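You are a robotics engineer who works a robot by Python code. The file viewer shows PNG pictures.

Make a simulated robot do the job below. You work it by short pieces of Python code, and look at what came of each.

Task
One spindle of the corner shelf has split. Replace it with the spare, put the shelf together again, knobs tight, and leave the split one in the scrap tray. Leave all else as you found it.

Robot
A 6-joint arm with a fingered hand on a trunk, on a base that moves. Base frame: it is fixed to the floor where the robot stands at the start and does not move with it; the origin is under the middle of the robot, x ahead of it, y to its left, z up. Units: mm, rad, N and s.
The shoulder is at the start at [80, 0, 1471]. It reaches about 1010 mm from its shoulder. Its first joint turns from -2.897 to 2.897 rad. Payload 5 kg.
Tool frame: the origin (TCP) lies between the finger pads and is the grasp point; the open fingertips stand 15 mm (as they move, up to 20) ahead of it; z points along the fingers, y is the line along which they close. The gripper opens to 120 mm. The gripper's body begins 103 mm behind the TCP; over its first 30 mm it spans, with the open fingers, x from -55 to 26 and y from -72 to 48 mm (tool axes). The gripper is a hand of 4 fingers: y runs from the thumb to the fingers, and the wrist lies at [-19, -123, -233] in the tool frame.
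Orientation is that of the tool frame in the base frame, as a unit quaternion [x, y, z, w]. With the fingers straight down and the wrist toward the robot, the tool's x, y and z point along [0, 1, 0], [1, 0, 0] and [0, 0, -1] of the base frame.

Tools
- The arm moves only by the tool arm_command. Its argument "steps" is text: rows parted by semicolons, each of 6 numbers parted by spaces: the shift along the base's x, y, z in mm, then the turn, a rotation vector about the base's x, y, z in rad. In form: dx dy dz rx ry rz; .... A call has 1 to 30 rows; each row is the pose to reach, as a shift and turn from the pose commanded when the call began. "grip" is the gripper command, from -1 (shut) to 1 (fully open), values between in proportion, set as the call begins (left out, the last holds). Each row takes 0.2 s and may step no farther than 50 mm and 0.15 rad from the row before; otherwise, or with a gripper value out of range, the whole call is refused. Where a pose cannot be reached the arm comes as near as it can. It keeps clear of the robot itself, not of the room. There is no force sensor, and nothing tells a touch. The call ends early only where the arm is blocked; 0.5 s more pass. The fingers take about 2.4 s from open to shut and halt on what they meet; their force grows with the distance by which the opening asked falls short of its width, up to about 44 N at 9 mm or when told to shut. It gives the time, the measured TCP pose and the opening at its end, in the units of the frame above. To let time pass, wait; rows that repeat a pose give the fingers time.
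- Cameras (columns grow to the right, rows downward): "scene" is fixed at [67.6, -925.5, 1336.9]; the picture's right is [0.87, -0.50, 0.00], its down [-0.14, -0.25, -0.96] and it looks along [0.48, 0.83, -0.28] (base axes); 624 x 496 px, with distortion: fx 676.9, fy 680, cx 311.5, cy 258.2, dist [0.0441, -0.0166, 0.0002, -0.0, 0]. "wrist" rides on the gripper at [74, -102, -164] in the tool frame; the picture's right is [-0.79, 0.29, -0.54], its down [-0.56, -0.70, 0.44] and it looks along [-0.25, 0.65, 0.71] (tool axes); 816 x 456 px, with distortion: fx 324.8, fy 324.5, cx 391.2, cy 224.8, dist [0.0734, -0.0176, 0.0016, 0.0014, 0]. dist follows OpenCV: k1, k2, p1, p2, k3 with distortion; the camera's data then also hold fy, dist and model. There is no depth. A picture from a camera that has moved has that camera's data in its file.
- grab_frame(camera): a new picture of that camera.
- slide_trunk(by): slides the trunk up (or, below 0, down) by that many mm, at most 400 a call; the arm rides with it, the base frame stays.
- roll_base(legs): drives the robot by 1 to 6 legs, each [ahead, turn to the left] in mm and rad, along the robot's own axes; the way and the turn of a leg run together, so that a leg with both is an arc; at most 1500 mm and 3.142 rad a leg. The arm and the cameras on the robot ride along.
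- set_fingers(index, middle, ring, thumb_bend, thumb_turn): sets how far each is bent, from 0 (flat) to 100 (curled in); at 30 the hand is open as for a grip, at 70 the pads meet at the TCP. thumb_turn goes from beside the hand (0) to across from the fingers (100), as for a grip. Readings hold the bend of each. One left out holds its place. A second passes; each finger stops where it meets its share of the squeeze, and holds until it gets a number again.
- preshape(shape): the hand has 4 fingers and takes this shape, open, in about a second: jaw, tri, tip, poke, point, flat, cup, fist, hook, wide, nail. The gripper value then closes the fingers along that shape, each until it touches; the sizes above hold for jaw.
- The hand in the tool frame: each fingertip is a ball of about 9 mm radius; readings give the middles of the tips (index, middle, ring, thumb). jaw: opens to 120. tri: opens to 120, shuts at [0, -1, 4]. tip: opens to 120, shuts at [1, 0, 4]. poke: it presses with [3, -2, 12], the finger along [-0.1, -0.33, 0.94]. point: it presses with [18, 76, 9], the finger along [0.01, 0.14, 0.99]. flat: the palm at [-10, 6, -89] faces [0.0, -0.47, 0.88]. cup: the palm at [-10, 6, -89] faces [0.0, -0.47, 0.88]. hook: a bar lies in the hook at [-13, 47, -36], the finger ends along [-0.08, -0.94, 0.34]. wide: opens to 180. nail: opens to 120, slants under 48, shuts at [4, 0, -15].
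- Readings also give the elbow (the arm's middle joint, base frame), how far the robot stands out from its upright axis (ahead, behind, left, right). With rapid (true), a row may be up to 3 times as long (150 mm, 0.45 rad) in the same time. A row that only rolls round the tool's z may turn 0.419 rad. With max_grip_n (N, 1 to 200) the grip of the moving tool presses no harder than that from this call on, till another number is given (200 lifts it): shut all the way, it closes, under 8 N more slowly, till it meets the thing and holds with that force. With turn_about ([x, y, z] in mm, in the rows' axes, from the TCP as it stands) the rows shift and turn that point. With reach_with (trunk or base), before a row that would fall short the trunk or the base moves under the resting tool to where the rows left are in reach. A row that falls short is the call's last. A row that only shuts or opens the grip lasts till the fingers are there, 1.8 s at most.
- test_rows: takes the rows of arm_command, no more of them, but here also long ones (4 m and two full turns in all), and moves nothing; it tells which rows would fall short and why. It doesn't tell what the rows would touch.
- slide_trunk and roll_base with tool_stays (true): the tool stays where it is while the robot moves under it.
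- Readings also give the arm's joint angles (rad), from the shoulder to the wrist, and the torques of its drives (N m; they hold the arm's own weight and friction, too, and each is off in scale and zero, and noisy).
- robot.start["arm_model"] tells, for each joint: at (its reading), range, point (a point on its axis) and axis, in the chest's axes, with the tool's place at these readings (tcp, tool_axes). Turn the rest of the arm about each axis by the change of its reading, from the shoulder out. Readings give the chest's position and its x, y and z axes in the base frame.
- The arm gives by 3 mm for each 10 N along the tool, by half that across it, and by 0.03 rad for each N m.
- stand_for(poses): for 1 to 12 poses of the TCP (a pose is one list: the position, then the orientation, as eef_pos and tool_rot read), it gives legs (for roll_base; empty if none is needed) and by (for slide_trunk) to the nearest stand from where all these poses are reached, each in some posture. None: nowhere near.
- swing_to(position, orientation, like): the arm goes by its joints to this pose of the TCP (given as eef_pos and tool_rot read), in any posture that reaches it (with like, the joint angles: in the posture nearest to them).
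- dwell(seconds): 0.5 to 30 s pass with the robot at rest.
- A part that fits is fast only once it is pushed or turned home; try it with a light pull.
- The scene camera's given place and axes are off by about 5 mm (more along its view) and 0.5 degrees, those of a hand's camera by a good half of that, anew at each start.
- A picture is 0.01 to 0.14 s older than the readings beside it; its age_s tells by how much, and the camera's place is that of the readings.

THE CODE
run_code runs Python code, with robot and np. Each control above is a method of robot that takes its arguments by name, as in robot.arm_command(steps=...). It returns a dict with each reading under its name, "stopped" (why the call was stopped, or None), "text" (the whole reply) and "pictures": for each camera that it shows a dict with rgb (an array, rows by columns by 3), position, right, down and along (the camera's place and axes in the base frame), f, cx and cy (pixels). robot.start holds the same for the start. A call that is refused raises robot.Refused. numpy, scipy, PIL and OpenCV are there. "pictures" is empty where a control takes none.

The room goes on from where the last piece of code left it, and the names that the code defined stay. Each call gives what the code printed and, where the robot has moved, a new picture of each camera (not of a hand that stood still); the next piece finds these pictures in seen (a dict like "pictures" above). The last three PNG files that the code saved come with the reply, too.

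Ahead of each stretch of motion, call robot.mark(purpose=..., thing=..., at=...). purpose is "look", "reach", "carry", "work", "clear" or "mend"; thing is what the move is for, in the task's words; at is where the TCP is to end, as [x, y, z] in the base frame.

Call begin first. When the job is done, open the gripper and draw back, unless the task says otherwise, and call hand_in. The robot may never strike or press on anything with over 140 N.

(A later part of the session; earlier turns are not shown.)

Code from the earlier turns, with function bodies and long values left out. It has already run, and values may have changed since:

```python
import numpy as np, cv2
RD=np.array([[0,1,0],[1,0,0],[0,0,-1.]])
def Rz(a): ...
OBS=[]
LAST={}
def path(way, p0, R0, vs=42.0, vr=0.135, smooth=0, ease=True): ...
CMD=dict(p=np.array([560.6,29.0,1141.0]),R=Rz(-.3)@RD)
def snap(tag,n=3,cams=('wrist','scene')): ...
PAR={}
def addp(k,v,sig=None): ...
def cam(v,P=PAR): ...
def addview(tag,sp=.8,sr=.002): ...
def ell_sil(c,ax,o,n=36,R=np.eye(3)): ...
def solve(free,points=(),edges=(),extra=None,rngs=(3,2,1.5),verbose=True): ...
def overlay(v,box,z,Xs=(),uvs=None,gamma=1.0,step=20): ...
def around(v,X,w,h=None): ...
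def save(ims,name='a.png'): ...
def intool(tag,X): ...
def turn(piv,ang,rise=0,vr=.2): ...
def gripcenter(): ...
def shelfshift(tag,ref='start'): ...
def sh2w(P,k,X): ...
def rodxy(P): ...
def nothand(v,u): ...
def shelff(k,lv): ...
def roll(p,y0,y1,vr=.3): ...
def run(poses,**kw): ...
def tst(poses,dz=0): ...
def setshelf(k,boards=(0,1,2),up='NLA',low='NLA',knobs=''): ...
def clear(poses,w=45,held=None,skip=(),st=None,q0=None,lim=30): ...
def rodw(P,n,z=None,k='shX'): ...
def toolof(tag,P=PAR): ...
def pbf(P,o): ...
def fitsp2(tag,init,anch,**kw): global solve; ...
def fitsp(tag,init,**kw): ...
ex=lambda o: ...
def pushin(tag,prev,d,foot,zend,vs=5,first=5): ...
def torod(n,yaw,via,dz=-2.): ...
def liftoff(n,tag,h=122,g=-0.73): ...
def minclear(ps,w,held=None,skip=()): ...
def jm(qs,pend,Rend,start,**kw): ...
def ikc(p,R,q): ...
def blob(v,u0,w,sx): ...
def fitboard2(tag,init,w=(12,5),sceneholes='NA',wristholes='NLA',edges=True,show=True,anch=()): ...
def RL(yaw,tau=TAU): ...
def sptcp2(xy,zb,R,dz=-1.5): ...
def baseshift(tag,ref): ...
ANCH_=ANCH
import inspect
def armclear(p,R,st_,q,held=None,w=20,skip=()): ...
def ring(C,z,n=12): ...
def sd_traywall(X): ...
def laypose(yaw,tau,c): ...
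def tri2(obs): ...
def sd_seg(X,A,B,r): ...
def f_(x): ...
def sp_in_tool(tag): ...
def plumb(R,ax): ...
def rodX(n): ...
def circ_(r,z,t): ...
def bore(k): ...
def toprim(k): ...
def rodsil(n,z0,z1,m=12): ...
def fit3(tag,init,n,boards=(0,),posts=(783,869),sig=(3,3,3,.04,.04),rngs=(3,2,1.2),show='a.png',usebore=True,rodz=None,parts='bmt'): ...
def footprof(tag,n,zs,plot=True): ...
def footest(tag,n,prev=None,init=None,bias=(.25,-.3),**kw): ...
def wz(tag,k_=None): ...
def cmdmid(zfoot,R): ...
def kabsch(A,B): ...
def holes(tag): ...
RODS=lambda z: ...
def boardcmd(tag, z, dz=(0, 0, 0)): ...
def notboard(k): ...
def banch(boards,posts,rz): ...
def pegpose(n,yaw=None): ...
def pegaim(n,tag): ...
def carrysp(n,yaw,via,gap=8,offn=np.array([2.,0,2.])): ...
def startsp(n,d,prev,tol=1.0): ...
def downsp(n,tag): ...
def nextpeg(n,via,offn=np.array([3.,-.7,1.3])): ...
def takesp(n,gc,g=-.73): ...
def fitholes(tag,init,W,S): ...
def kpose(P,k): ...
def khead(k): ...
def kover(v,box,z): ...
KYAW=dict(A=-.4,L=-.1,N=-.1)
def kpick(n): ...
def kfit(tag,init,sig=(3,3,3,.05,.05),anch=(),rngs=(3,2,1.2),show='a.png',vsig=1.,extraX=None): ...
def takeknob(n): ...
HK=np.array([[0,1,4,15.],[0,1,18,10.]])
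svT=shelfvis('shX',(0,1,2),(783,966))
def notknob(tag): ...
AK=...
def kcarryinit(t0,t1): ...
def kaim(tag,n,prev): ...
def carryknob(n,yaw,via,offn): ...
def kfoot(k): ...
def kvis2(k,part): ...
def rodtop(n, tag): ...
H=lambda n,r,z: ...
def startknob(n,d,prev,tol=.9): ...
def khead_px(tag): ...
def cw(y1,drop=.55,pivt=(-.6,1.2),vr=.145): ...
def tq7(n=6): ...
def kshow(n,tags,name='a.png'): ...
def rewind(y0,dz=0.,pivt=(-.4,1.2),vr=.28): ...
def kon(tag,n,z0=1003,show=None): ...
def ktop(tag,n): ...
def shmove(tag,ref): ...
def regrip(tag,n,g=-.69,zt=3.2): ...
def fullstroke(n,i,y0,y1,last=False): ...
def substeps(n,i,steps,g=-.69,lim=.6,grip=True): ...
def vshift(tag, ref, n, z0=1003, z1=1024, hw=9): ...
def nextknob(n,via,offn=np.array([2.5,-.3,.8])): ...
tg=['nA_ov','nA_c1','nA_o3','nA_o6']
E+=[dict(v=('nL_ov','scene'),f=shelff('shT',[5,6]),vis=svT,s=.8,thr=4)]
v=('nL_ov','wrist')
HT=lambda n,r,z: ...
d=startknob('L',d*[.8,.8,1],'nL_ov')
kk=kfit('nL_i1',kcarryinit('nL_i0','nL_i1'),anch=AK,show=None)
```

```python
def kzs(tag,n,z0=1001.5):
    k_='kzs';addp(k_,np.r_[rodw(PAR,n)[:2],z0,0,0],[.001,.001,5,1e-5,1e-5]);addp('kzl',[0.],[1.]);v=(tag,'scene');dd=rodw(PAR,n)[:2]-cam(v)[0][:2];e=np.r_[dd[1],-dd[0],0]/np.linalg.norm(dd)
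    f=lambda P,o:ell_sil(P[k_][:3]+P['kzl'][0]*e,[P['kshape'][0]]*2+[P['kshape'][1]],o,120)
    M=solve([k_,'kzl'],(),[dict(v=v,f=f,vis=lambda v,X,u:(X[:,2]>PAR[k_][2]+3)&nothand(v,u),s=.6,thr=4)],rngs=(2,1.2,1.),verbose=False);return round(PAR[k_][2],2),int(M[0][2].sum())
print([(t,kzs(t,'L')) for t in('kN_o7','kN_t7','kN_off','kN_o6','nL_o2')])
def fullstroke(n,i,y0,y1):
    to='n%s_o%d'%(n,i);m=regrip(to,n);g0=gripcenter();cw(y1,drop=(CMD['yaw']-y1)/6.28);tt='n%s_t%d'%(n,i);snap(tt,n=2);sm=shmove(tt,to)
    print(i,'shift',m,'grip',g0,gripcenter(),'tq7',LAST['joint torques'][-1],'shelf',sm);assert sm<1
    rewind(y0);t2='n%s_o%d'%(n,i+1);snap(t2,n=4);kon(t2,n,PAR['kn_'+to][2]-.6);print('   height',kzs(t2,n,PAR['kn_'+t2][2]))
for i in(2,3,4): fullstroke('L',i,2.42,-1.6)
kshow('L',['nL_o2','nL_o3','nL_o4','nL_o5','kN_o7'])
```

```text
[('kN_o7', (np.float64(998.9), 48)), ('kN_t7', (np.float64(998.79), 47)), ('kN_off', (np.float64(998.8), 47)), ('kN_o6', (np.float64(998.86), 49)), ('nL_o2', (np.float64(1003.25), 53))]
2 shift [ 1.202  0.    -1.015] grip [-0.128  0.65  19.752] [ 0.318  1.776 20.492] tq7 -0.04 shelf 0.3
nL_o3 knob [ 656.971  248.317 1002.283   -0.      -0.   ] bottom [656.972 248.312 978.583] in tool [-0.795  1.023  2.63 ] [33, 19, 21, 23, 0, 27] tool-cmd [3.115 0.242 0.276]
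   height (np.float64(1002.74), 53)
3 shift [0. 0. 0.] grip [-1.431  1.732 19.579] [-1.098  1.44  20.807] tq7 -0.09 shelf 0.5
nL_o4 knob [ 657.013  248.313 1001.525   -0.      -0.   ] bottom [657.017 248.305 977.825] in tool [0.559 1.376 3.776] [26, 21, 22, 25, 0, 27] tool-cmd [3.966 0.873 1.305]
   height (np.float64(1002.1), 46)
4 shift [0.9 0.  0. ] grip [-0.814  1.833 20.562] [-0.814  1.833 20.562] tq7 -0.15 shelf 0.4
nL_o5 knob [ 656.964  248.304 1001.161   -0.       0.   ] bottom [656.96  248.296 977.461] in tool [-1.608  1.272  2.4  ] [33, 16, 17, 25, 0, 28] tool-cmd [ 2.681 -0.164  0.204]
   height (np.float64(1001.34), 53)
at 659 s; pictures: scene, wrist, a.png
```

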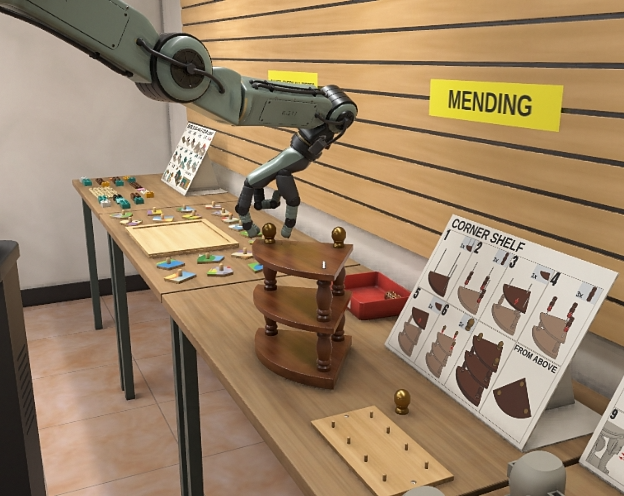

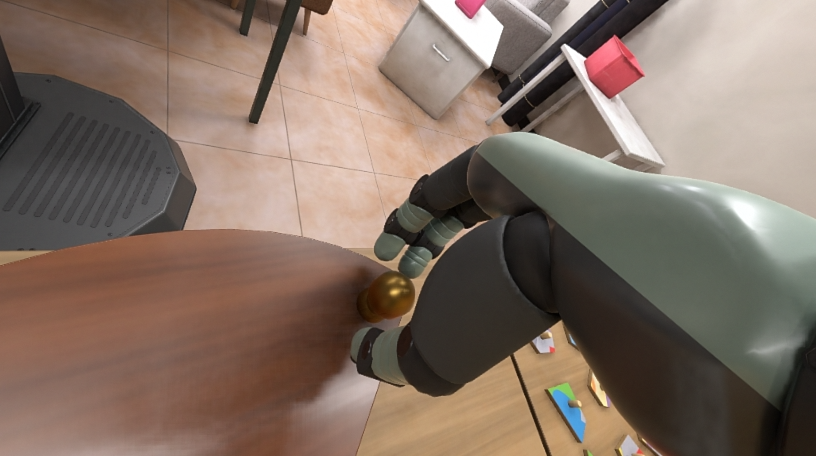

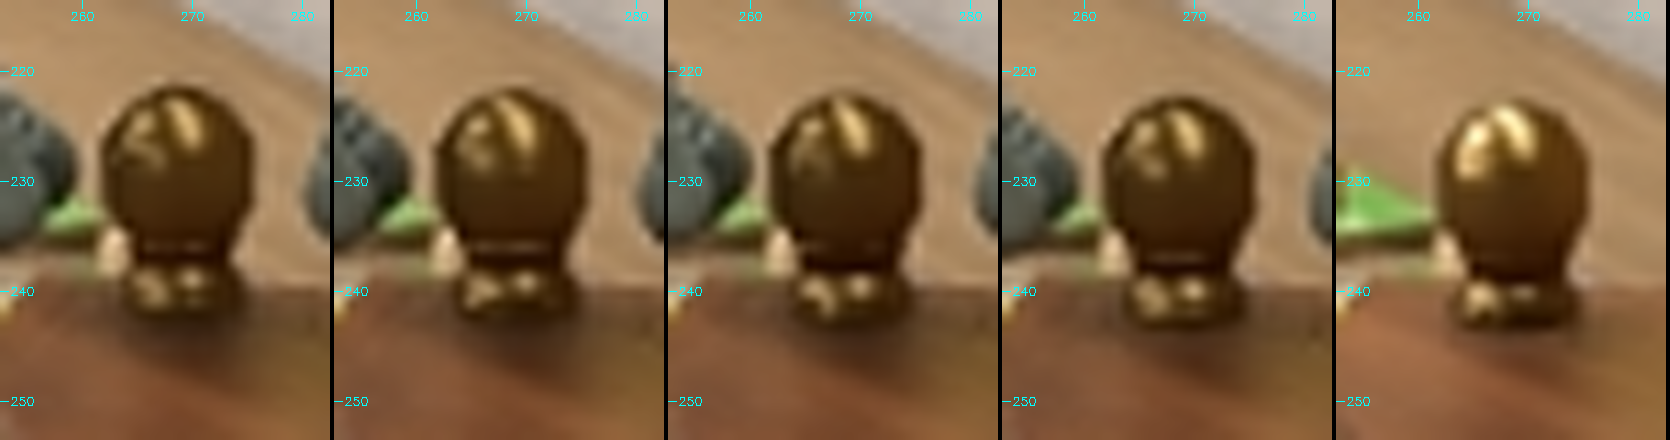

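```python
tt,mv=substeps('L',5,[2.5,.5,.5,.52],g=-.72,lim=.8)
print([kzs(o['tag'],'L') for o in OBS[-4:]])
assert not mv
rewind(-.35);snap('nL_o6',n=5);kon('nL_o6','L',1000.7,'b.png');print('height',kzs('nL_o6','L'))
kshow('L',[o['tag'] for o in OBS[-5:]])
```

```text
shift [-0.942  0.     0.   ] grip [-0.455  0.466 20.084] [-0.63, 38.4, 0.23, 6.78, 1.21, -1.15, -0.2]
yaw -0.08 yawerr -0.002 tips [[10.8, 17.1], [-12.1, 18.3], [0.4, -20.1]] tq [-0.17, 1.84, 0.06] shelf [[-0.0, 0.0], [-0.0, -0.0], [-0.1, -0.0]]
yaw -0.58 yawerr -0.004 tips [[11.0, 18.1], [-11.3, 17.6], [0.4, -20.1]] tq [-0.74, 0.77, -0.12] shelf [[0.0, 0.1], [-0.0, 0.0], [-0.2, -0.0]]
yaw -1.08 yawerr 0.002 tips [[11.0, 16.8], [-10.8, 18.6], [-1.5, -19.5]] tq [-1.26, 0.21, 0.02] shelf [[0.0, 0.1], [-0.0, -0.0], [-0.4, -0.1]]
yaw -1.60 yawerr 0.003 tips [[11.0, 16.8], [-10.8, 18.6], [-2.5, -20.7]] tq [-0.65, -1.14, -0.01] shelf [[-0.1, 0.1], [-0.1, -0.0], [-0.4, -0.1]]
[(np.float64(1001.08), 22), (np.float64(1000.96), 27), (np.float64(999.37), 25), (np.float64(1001.5), 0)]
nL_o6 knob [ 656.778  248.311 1000.613   -0.001    0.001] bottom [656.76  248.285 976.913] in tool [-0.602  2.097  3.51 ] [33, 27, 21, 25, 76, 38] tool-cmd [1.506 0.452 1.408]
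height (np.float64(1001.03), 53)
at 674 s; pictures: scene, wrist, b.png, a.png
```

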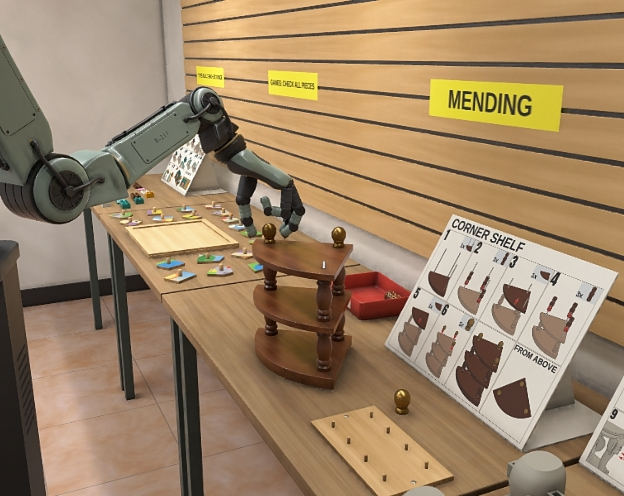

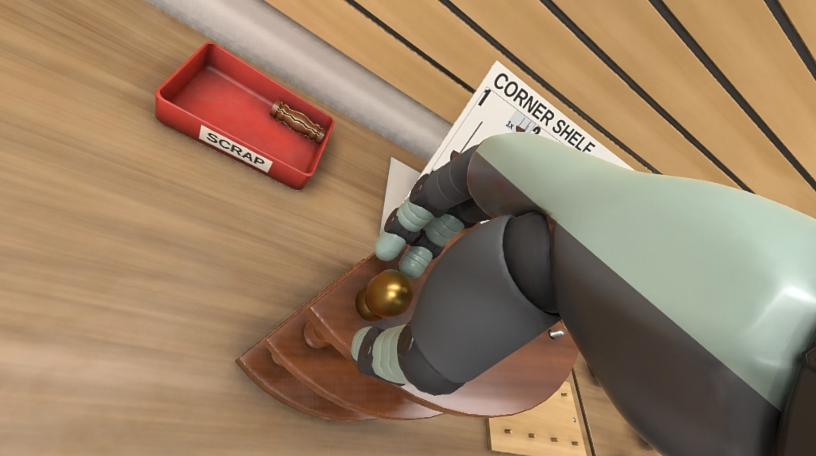

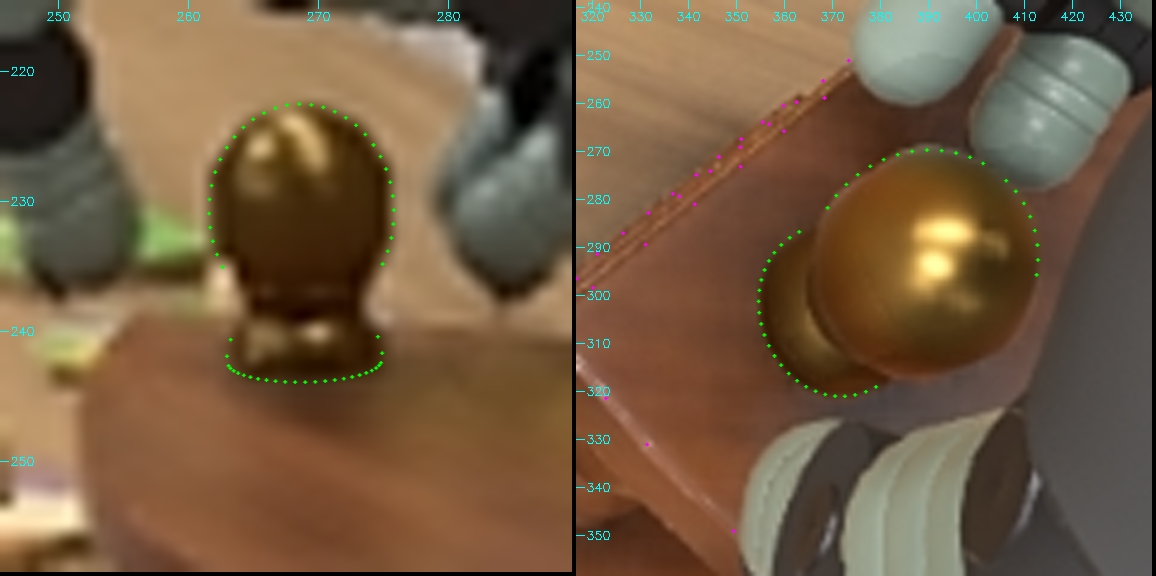

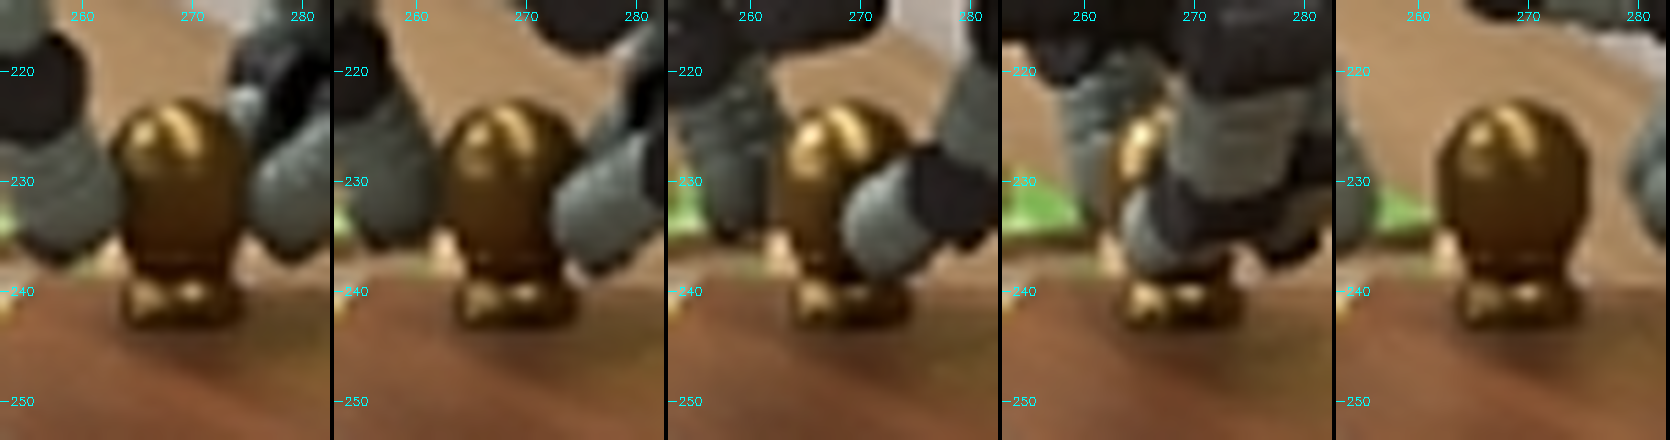

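```python
tt,mv=substeps('L',6,[.3,.3],g=-.76,lim=.6)
robot.mark(purpose='clear',thing='knob',at=(CMD['p']+[0,0,45]).round().tolist())
run([(CMD['p'],CMD['R'])],grip=-.25);snap('nL_rel',n=6);kon('nL_rel','L',1000.6,'b.png');print('height',kzs('nL_rel','L'),shelfshift('nL_rel','nL_o6'))
kshow('L',['nL_o6']+[o['tag'] for o in OBS[-3:]]+['kN_o7'])
```

```text
shift [0. 0. 0.] grip [-2.337  1.467 19.739] [0.91, 25.37, -0.74, 7.61, -0.98, 1.46, -0.18]
yaw -0.65 yawerr 0.005 tips [[12.3, 15.8], [-11.2, 19.4], [-2.6, -17.8]] tq [-1.5, 0.27, 0.06] shelf [[0.0, 0.1], [-0.0, -0.0], [-0.1, -0.0]]
yaw -0.95 yawerr 0.008 tips [[12.3, 15.8], [-11.2, 19.4], [-2.6, -17.8]] tq [-1.53, -0.55, 0.1] shelf [[0.0, 0.1], [0.0, 0.0], [-0.1, -0.0]]
t 678.9 pos [ 656.7  248.1 1004.3] err [ 2.5 -1.4  1.7] [-0.001 -0.004 -0.003] w 45.5 bend [55.0, 55.0, 95.0, 54.0, 100.0] zc 1524.3
nL_rel knob [ 657.051  248.264 1000.833   -0.       0.   ] bottom [657.047 248.259 977.133] in tool [-0.179  1.001  2.156] [24, 22, 22, 25, 53, 29] tool-cmd [ 2.376 -0.319  0.366]
height (np.float64(999.02), 48) [[-0.0, 0.1], [0.0, 0.0], [0.0, 0.0], [-0.1, -0.0], [-0.0, 0.0]]
at 679 s; pictures: scene, wrist, b.png, a.png
```

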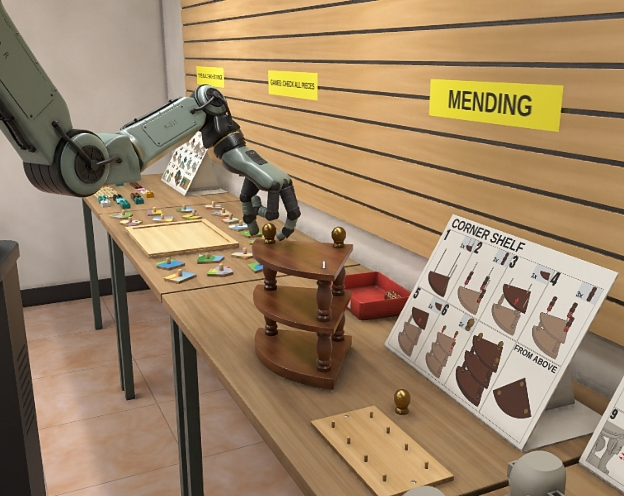

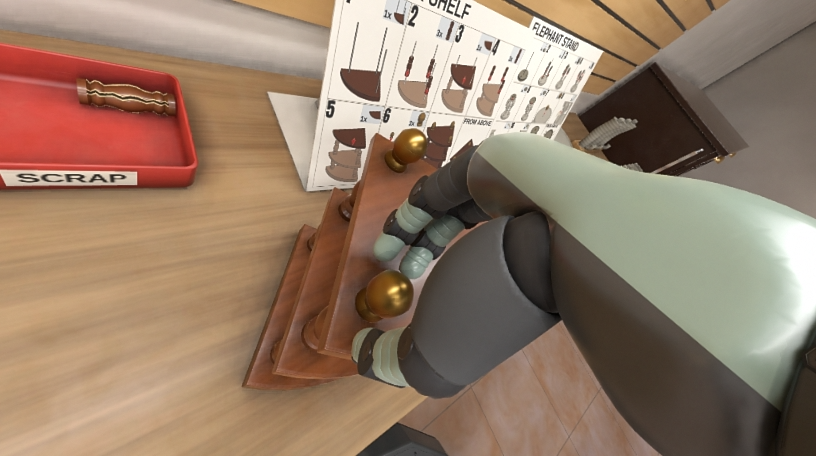

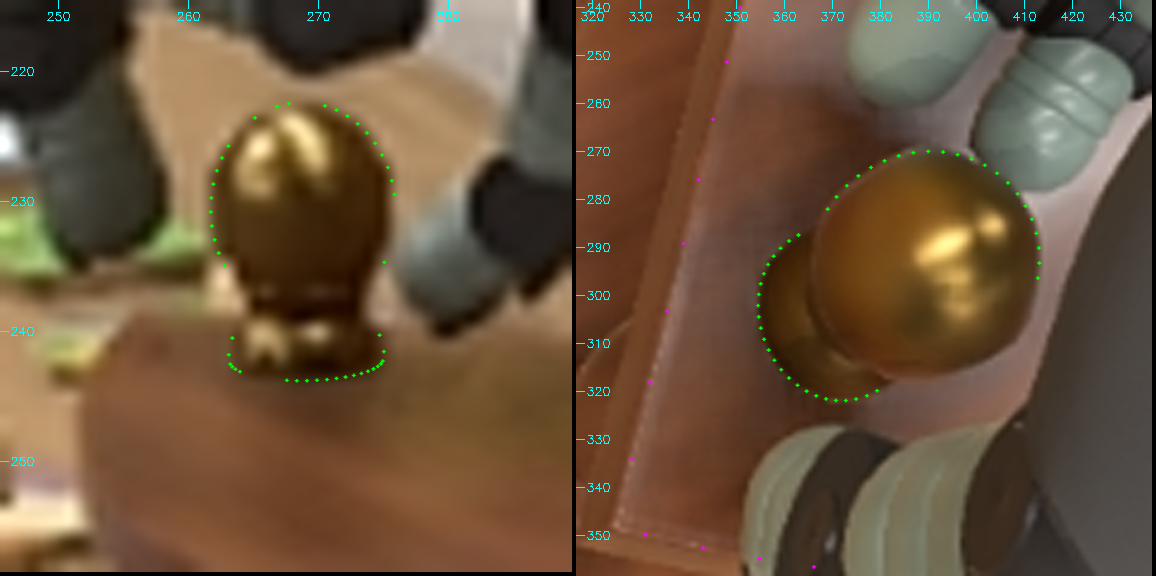

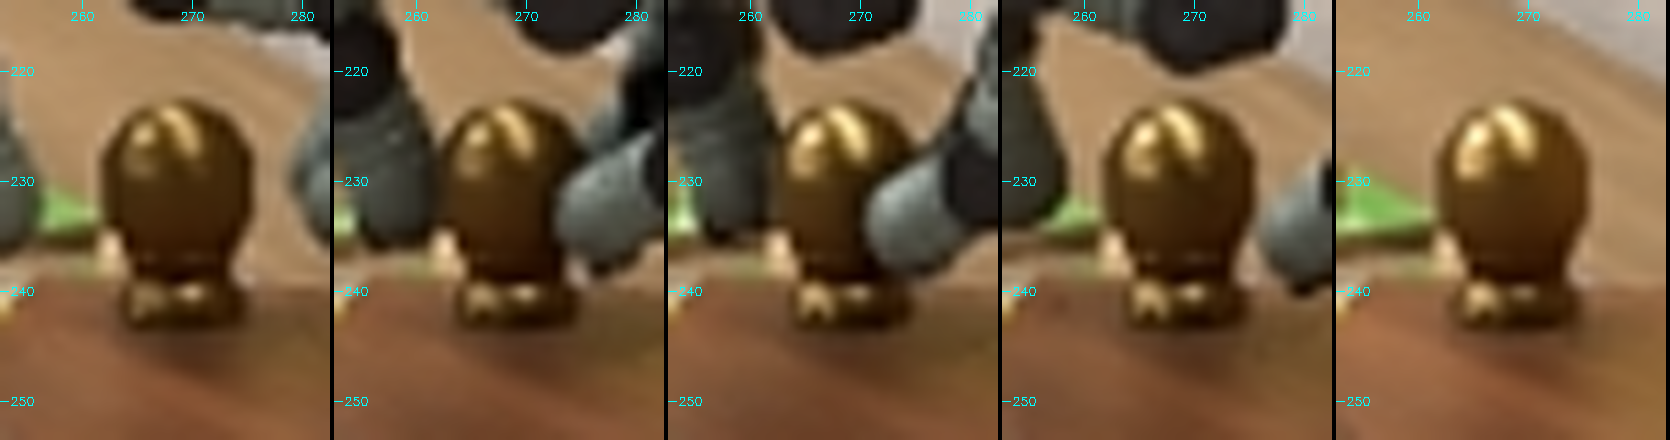

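```python
setshelf('shX',(0,1,2),'NLA','NLA','AL');KYAW['N']=-.45
exec(inspect.getsource(nextknob).replace("p0+[0,0,45]","p0+[0,0,40]"))
nextknob('N',[(np.array([690,90,1040.]),Rz(-.7)@RD),(np.array([715,-55,1010.]),Rz(-.5)@RD)],offn=np.array([2.3,-.5,.5]))
```

```text
rows 14 bad 0 margin [1.36 1.5  0.88 2.2  0.23 1.72] min|q6| 0.72 maxdq 0.17
{'knobN': (18, 13, [11, 32, 5]), 'sh_b2': (-8, 13, [74, -102, -164]), 'sh_knA': (38, 3, [11, 31, 5]), 'sh_rodN': (24, 13, [74, -102, -164]), 'sh_upN': (19, 13, [74, -102, -164]), 'sh_rodL': (32, 0, [11, 31, 5]), 'sh_knL': (8, 0, [11, 31, 5])}
Traceback (most recent call last):
  File "code195", line 3, in <module>
    nextknob('N',[(np.array([690,90,1040.]),Rz(-.7)@RD),(np.array([715,-55,1010.]),Rz(-.5)@RD)],offn=np.array([2.3,-.5,.5]))
    ~~~~~~~~^^^^^^^^^^^^^^^^^^^^^^^^^^^^^^^^^^^^^^^^^^^^^^^^^^^^^^^^^^^^^^^^^^^^^^^^^^^^^^^^^^^^^^^^^^^^^^^^^^^^^^^^^^^^^^^^
AssertionError
at 679 s; pictures: none, as the robot has not moved
```

```python
offn=np.array([2.3,-.5,.5])
for yw in(-.25,-.15,-.08,0,.08):
    KYAW['N']=yw;g,R=kpick('N');p0=CMD['p'];via=[(np.array([690,90,1040.]),Rz(-.5)@RD),(np.array([715,-65,1010.]),Rz(yw)@RD)]
    ps=path([(p0+[0,0,40],CMD['R'])]+via+[(g+[0,5,110]-offn,R),(g+[0,0,40]-offn,R),(g-offn-[0,0,2],R)],p0,CMD['R'],smooth=24);print(yw);Q=clear(ps,45,lim=35,skip=('knobN','table','sh_knL','sh_rodL'));print(tst(ps),Q[-1])
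```

```text
-0.25
rows 15 bad 0 margin [1.31 1.48 0.59 2.2  0.23 1.72] min|q6| 0.5 maxdq 0.22
{'sh_b2': (9, 13, [74, -102, -164]), 'sh_rodN': (30, 6, [0, -31, 3]), 'sh_upN': (31, 13, [74, -102, -164])}
every row is in reach [ 1.553  0.526  0.     0.621  0.076 -0.503 -0.116]
-0.15
rows 15 bad 0 margin [1.29 1.48 0.55 2.2  0.23 1.72] min|q6| 0.5 maxdq 0.23
{'sh_b2': (21, 13, [74, -102, -164]), 'sh_rodN': (30, 6, [0, -31, 3])}
every row is in reach [ 1.576  0.544  0.     0.587  0.229 -0.505 -0.349]
-0.08
rows 15 bad 0 margin [1.27 1.48 0.52 2.2  0.23 1.72] min|q6| 0.51 maxdq 0.24
{'sh_b2': (30, 13, [74, -102, -164]), 'sh_rodN': (31, 6, [0, -31, 3])}
every row is in reach [ 1.591  0.563  0.     0.552  0.333 -0.51  -0.51 ]
0
rows 15 bad 0 margin [1.25 1.48 0.46 2.2  0.23 1.72] min|q6| 0.52 maxdq 0.25
{'sh_b2': (33, 0, [11, 31, 5]), 'sh_rodN': (32, 6, [0, -32, 3])}
every row is in reach [ 1.608  0.593  0.     0.495  0.449 -0.519 -0.693]
0.08
rows 16 bad 0 margin [1.24 1.47 0.37 2.2  0.23 1.72] min|q6| 0.52 maxdq 0.26
{'sh_b2': (32, 0, [11, 31, 5]), 'sh_knA': (34, 3, [11, 38, -2]), 'sh_rodN': (28, 6, [0, -32, 3])}
every row is in reach [ 1.623  0.638  0.     0.408  0.566 -0.522 -0.881]
at 679 s; pictures: scene, wrist
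```

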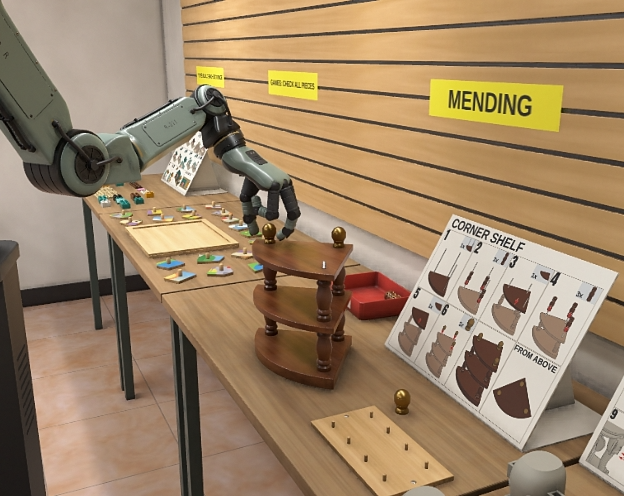

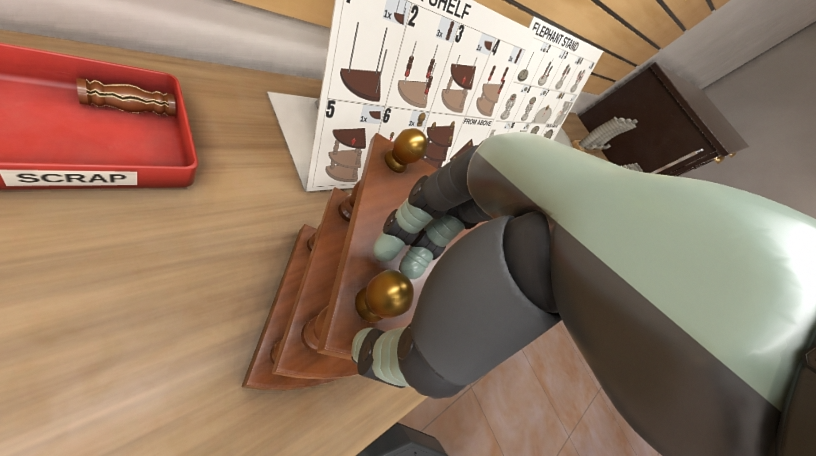

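```python
KYAW['N']=-.04
exec(inspect.getsource(nextknob).replace("smooth=24","vs=34,smooth=24"))
nextknob('N',[(np.array([690,90,1040.]),Rz(-.45)@RD),(np.array([715,-70,1010.]),Rz(-.04)@RD)],offn=offn)
print('L height',kzs('nN_o','L'),'A top',ktop('nN_o','A'))
```

```text
Traceback (most recent call last):
  File "code197", line 2, in <module>
    exec(inspect.getsource(nextknob).replace("smooth=24","vs=34,smooth=24"))
         ~~~~~~~~~~~~~~~~~^^^^^^^^^^
OSError: could not get source code
at 679 s; pictures: none, as the robot has not moved
```

```python
KYAW['N']=-.04;g,R=kpick('N');p0=CMD['p']
ps=path([(p0+[0,0,40],CMD['R']),(np.array([690,90,1040.]),Rz(-.45)@RD),(np.array([715,-70,1010.]),R),(g+[0,5,110]-offn,R),(g+[0,0,40]-offn,R)],p0,CMD['R'],vs=34,smooth=24)
clear(ps,45,lim=40);assert minclear(ps[1:],45)>5
robot.mark(purpose='reach',thing='knob',at=g.round().tolist())
run(ps);snap('nN_o',n=3);kk=kfit('nN_o',PAR['ks_N'],sig=(.3,.3,.3,.002,.002),anch=ANCH_,vsig=1.5)
print('L height',kzs('nN_o','L'),'A top',ktop('nN_o','A'))
```

```text
rows 17 bad 0 margin [1.26 1.47 0.81 2.2  0.23 1.71] min|q6| 0.72 maxdq 0.17
{'knobN': (18, 16, [-11, 32, 5]), 'sh_b2': (29, 0, [11, 31, 5]), 'sh_knA': (34, 3, [11, 38, -2]), 'sh_rodN': (28, 7, [0, -32, 3]), 'sh_rodL': (29, 0, [11, 31, 5]), 'sh_knL': (8, 0, [11, 31, 5])}
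t 682.8 pos [ 718.6 -110.   826.9] err [ 1.9 -0.6  1.3] [ 0.001  0.001 -0.002] w 45.4 bend [55.0, 55.0, 95.0, 53.0, 100.0] zc 1524.3
nN_o knob [ 720.247 -110.527  781.942   -0.      -0.   ] bottom [ 720.254 -110.528  758.242] in tool [-1.056  1.684 45.34 ] [27, 31, 28, 23, 39] tool-cmd [ 1.945 -0.123  1.696]
L height (np.float64(1001.5), 0) A top 1016.91
at 683 s; pictures: scene, wrist, a.png
```

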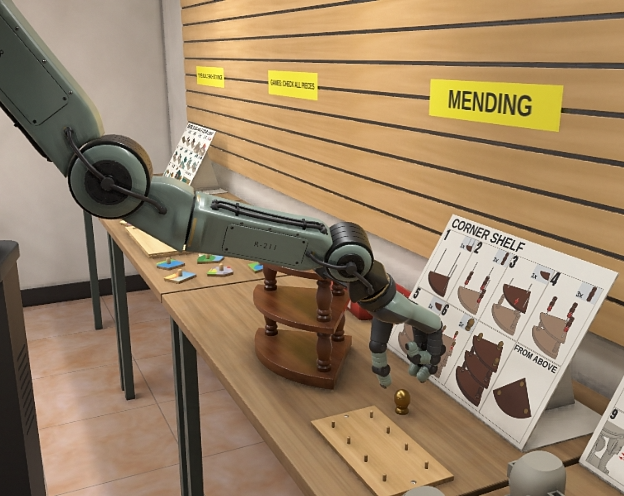

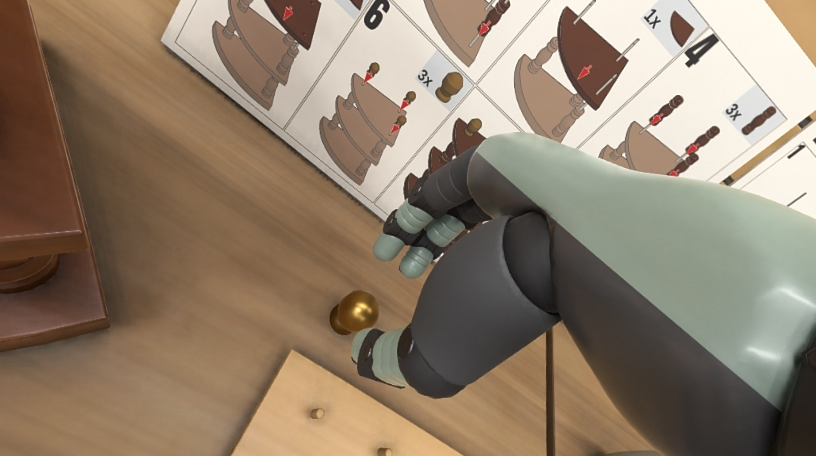

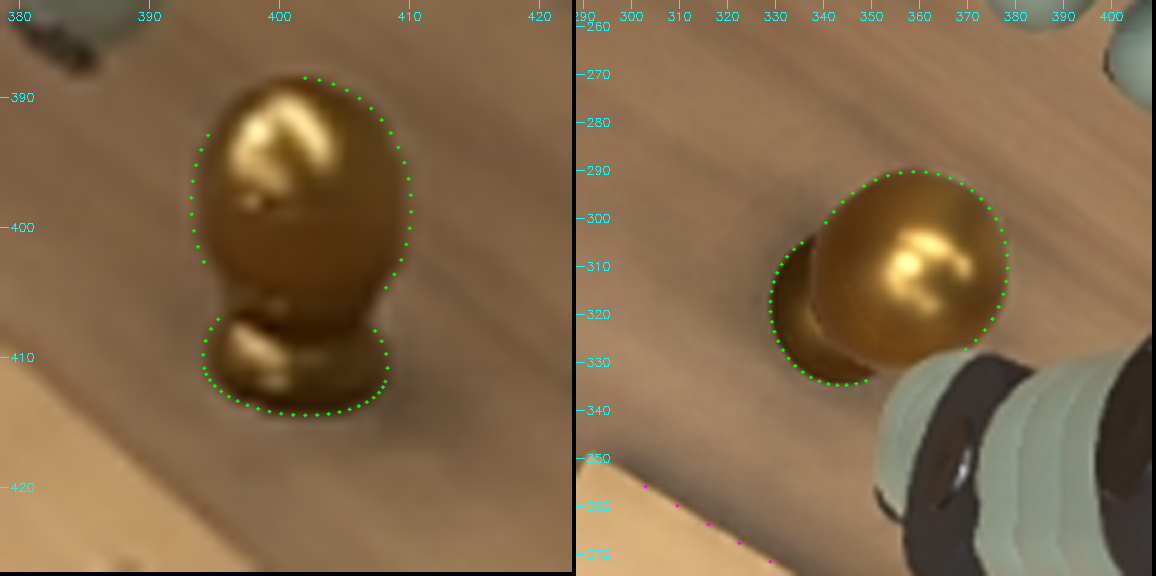

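```python
takeknob('N')
robot.mark(purpose='carry',thing='knob',at=[664,50,1008])
yawN=1.8;R=Rz(yawN)@RD;kt=intool('nN_g',PAR['kn_nN_g'][:3]);p=np.r_[rodw(PAR,'N')[:2],989.3+7+23.7]-R@kt-[3,.3,.8]
ps=path([(CMD['p']+[0,0,60],CMD['R']),(np.array([712,-95,965.]),Rz(.5)@RD),(np.array([690,-15,1036.]),Rz(1.4)@RD),(p+[0,-8,13],Rz(1.74)@RD),(p,R)],CMD['p'],CMD['R'],vs=34,smooth=24)
clear(ps,20,held=HK,lim=40);print(tst(ps));assert minclear(ps[1:],20,HK)>3
run(ps);CMD['yaw']=yawN;snap('nN_ov',n=5);d=kaim('nN_ov','N','nN_g')
print('L height',kzs('nN_ov','L'))
```

```text
t 684.2 pos [ 718.6 -108.1  784.6] err [1.7 1.5 0.4] [ 0.001  0.001 -0.002] w 45.4 bend [55.0, 55.0, 95.0, 53.0, 100.0] zc 1524.3
nN_b knob [ 720.319 -110.586  781.95    -0.      -0.   ] bottom [ 720.326 -110.588  758.25 ] in tool [-0.983  1.799  2.408] [19, 31, 20, 25, 31] tool-cmd [1.688 0.087 0.112]
t 685.7 pos [ 718.8 -108.1  784.6] err [1.9 1.5 0.4] [ 0.001  0.001 -0.002] w 21.0 bend [64.0, 64.0, 99.0, 63.0, 100.0] zc 1524.3
[-0.914  1.096 20.512] [[11.4, 17.5, 5.2], [-11.1, 18.9, 4.3], [-33.0, -8.1, -72.4], [-0.1, -19.9, 3.4]]
nN_g knob [ 721.162 -111.125  781.977    0.005    0.042] bottom [ 720.158 -111.002  758.299] in tool [-1.514  2.558  2.548] [2, 27, 18, 15, 37] tool-cmd [1.795 0.109 0.28 ]
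rows 17 bad 0 margin [1.2  1.46 0.65 2.2  0.04 1.17] min|q6| 0.61 maxdq 0.2
{'table': (12, 0, [0, 1, 18]), 'sh_b2': (17, 16, [0, 1, 18]), 'sh_rodN': (5, 16, [0, 1, 18]), 'sh_upN': (28, 16, [0, 1, 18])}
every row is in reach
t 689.6 pos [ 663.8   48.3 1022.7] err [3.6 1.3 1. ] [-0.     0.002 -0.003] w 20.6 bend [64.0, 64.0, 100.0, 63.0, 100.0] zc 1524.3
nN_ov knob [ 663.743   48.714 1020.979   -0.011   -0.003] bottom [663.82   48.452 997.28 ] in tool [-0.896  0.908  0.943] [5, 26, 18, 15, 76, 41] tool-cmd [2.902 0.641 0.175]
  move [ 0.446  1.57  -7.98 ]
L height (np.float64(998.82), 47)
at 690 s; pictures: scene, wrist, a.png
```

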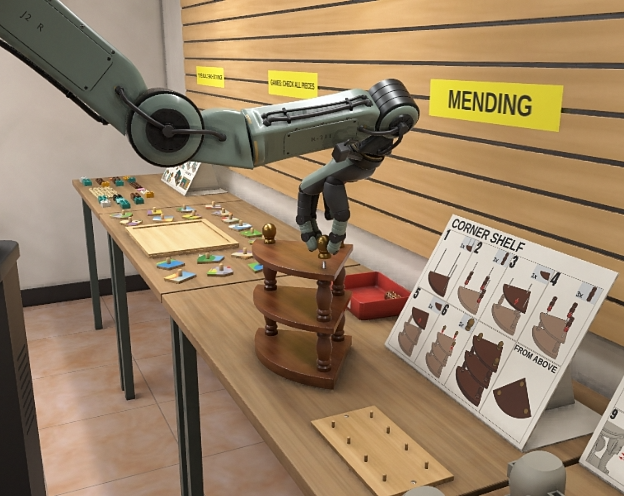

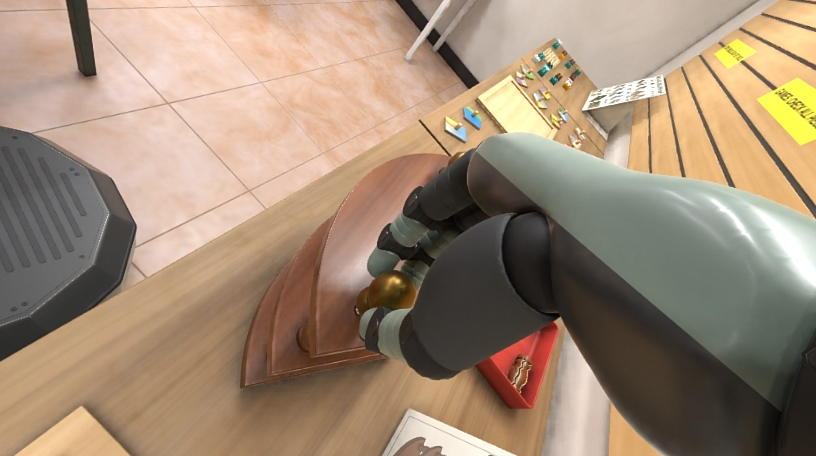

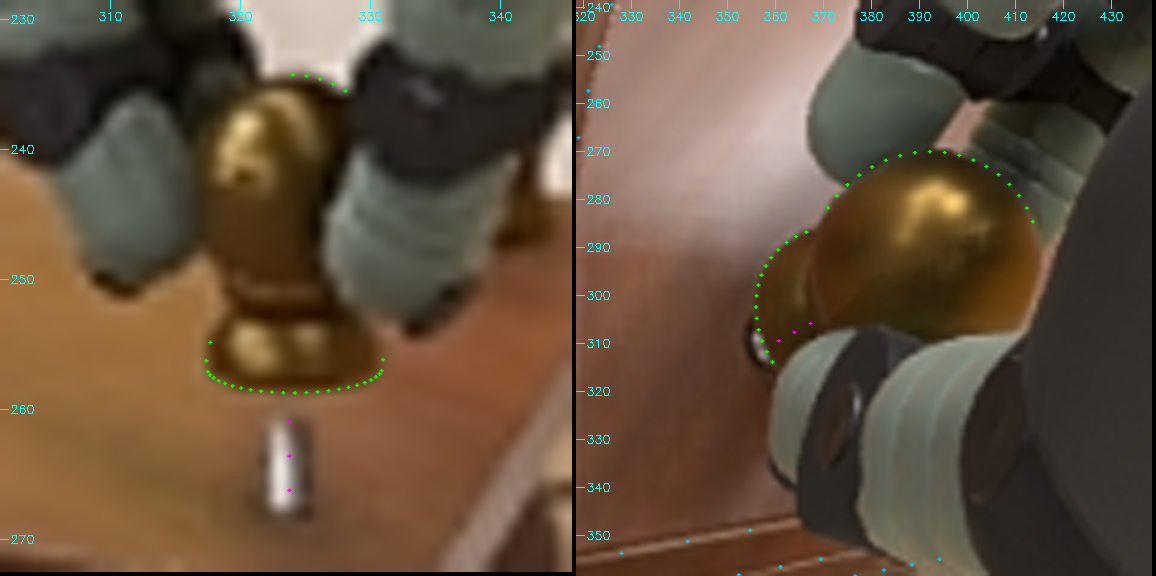

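```python
d=startknob('N',d*[.7,.7,1],'nN_ov',tol=1.1)
print([(t,PAR['kn_'+t][2].round(2),toolof(t)[0][2].round(2)) for t in [o['tag'] for o in OBS[-4:]] if 'kn_'+t in PAR],LAST['joint torques'])
```

```text
nN_c0 knob [ 663.858   49.613 1015.292    0.008   -0.032] bottom [664.62   49.811 991.605] in tool [-0.593  0.648  0.994] [5, 26, 19, 11, 73, 43] tool-cmd [2.989 0.926 0.518]
  move [-0.354  0.212 -2.305]
nN_i0 knob [ 663.804   49.394 1008.538    0.006   -0.019] bottom [664.252  49.533 984.842] in tool [-0.845  1.108  0.967] [4, 21, 18, 12, 71, 43] tool-cmd [2.971 0.095 0.04 ]
  move [0.014 0.49  4.458]
[[9.7, 17.5, 4.6], [-10.3, 19.6, 3.7], [-32.4, -5.0, -77.6], [0.9, -20.4, 3.3]]
[('nN_g', np.float64(781.98), np.float64(784.53)), ('nN_ov', np.float64(1020.98), np.float64(1021.92)), ('nN_c0', np.float64(1015.29), np.float64(1016.29)), ('nN_i0', np.float64(1008.54), np.float64(1009.5))] [1.25, 34.31, -0.08, 6.73, 1.18, -0.58, 0.03]
at 691 s; pictures: scene, wrist, a.png
```

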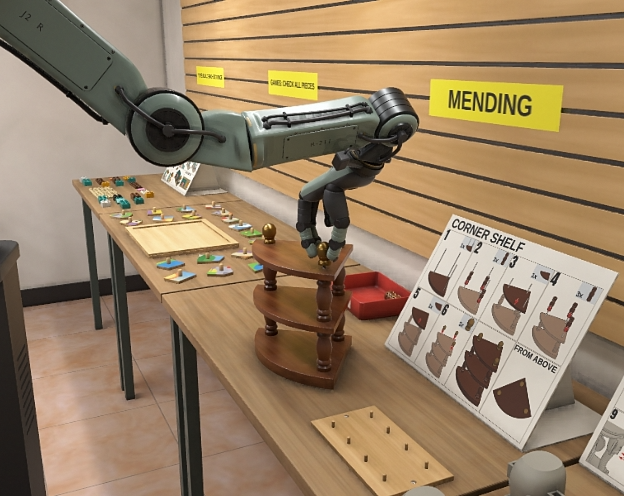

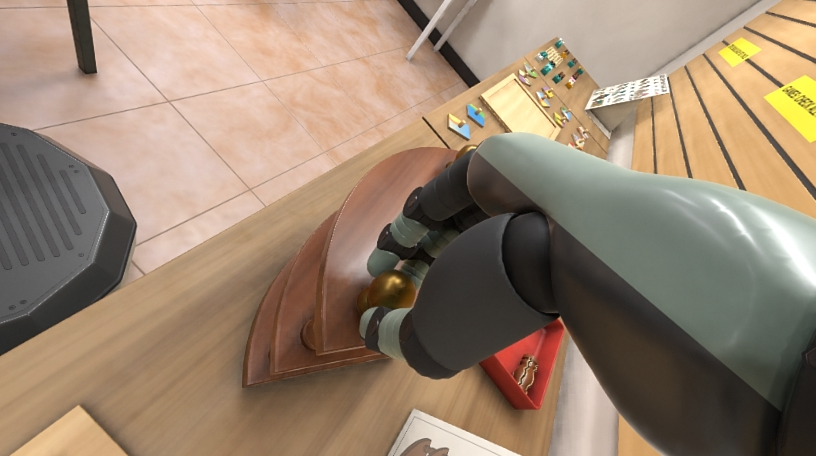

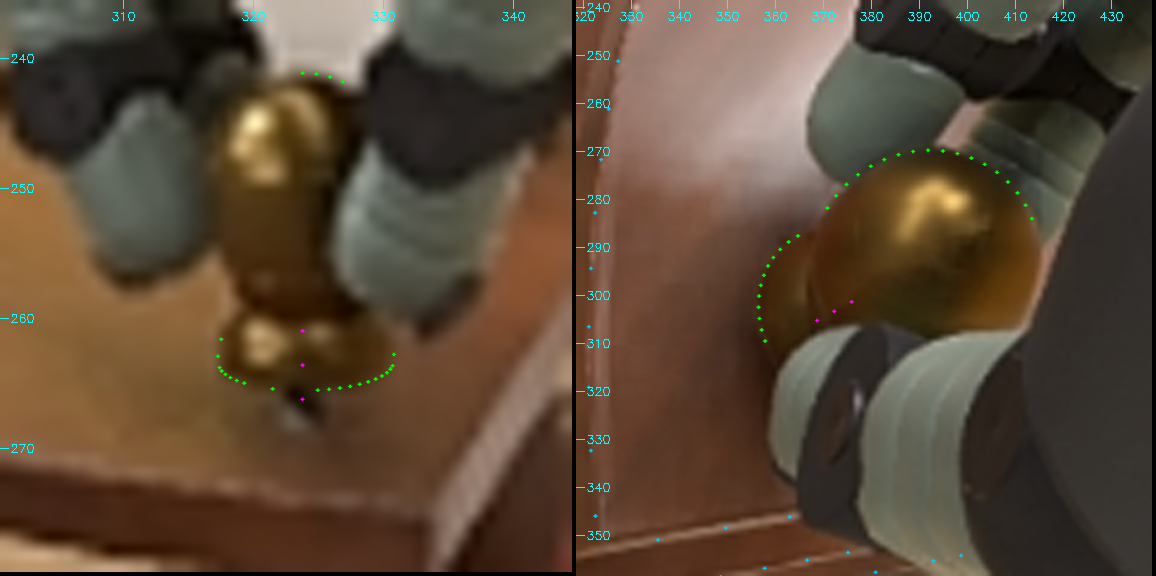

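```python
run(path([(CMD['p']+[.3,.3,-5.8],CMD['R'])],CMD['p'],CMD['R'],vs=2.2,ease=False));snap('nN_i1',n=4);kk=kfit('nN_i1',kcarryinit('nN_i0','nN_i1'),anch=AK,show=None);print(LAST['joint torques'])
assert PAR[kk][2]<1006
ps=turn(CMD['p'],-1.7-1.8,0,.145);print(tst(ps));clear(ps,45,lim=30,skip=('sh_rodN',))
cw(-1.7,drop=.6,pivt=(-.7,1.4));snap('nN_t1',n=2);print(LAST['fingertips'],LAST['joint torques'],shelfshift('nN_t1','nN_i1'))
y0N=2.38;t_=tst(roll(CMD['p']+[0,0,2],-1.7,y0N,.3));print(t_)
if not t_.startswith('every'): y0N=2.0
rewind(y0N,dz=1.5);snap('nN_o2',n=4);kon('nN_o2','N',1003.2,'b.png');print('height',kzs('nN_o2','N',1003))
kshow('N',['nN_i1','nN_o2'])
```

```text
t 692.5 pos [ 661.1   48.8 1005.9] err [0.5 0.5 2.2] [ 0.002  0.    -0.003] w 21.9 bend [64.0, 63.0, 100.0, 62.0, 100.0] zc 1524.3
nN_i1 knob [ 663.472   47.573 1007.547    0.007    0.011] bottom [663.22   47.748 983.849] in tool [-0.46  -0.718 -2.23 ] [6, 10, 13, 14, 73, 41] tool-cmd [ 2.299 -0.152  1.657]
[1.65, 32.36, 0.19, 7.04, 0.56, -0.42, -0.03]
Traceback (most recent call last):
  File "code201", line 2, in <module>
    assert PAR[kk][2]<1006
           ^^^^^^^^^^^^^^^
AssertionError
at 693 s; pictures: scene, wrist
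```

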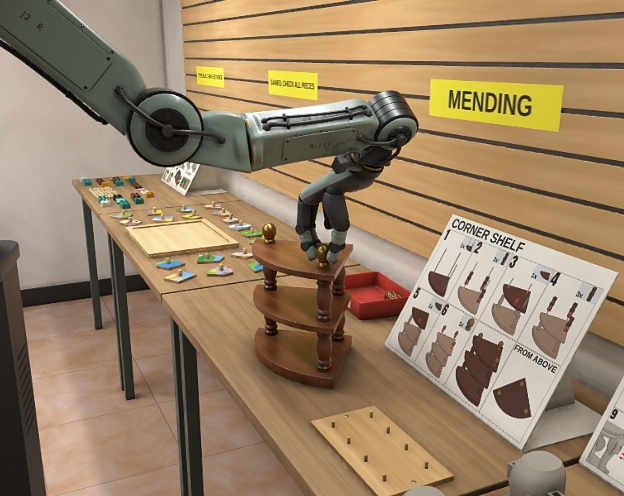

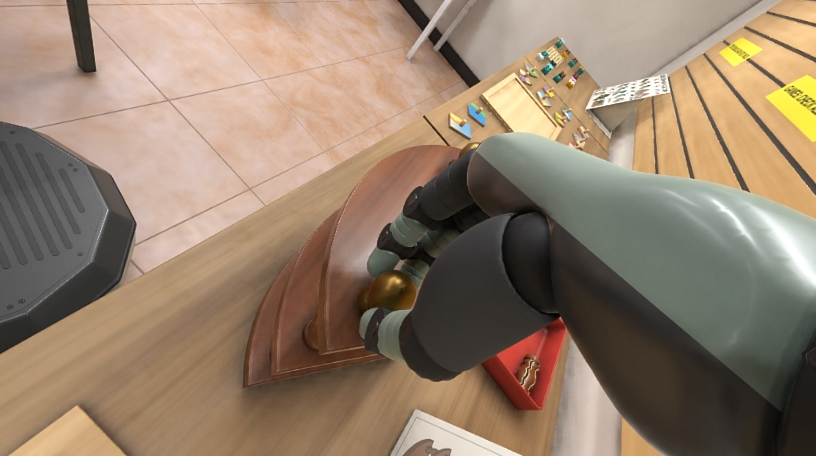

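```python
kk=kfit('nN_i1',PAR['kn_nN_i1'],anch=AK,show='b.png',sig=(2,2,3,.1,.1));print(LAST['fingertips'],shelfshift('nN_i1','nN_i0'))
kshow('N',['nN_c0','nN_i0','nN_i1','kN_t5','kN_t6'])
save([overlay((t,'wrist'),(345,255,425,335),6,step=10,gamma=.7) for t in('nN_c0','nN_i0','nN_i1')],'c.png')
```

```text
nN_i1 knob [ 663.765   48.565 1008.385   -0.087    0.045] bottom [662.697  46.497 984.8  ] in tool [-0.995  0.164 -3.281] [3, 12, 14, 14, 73, 41] tool-cmd [ 2.269 -0.137  1.441]
[[9.7, 17.5, 4.6], [-11.6, 19.8, 4.3], [-32.4, -5.0, -77.6], [0.9, -20.4, 3.3]] [[-0.0, -0.0], [-0.0, -0.0], [0.0, 0.0], [-0.0, -0.0], [-0.0, 0.0]]
at 693 s; pictures: b.png, a.png, c.png
```

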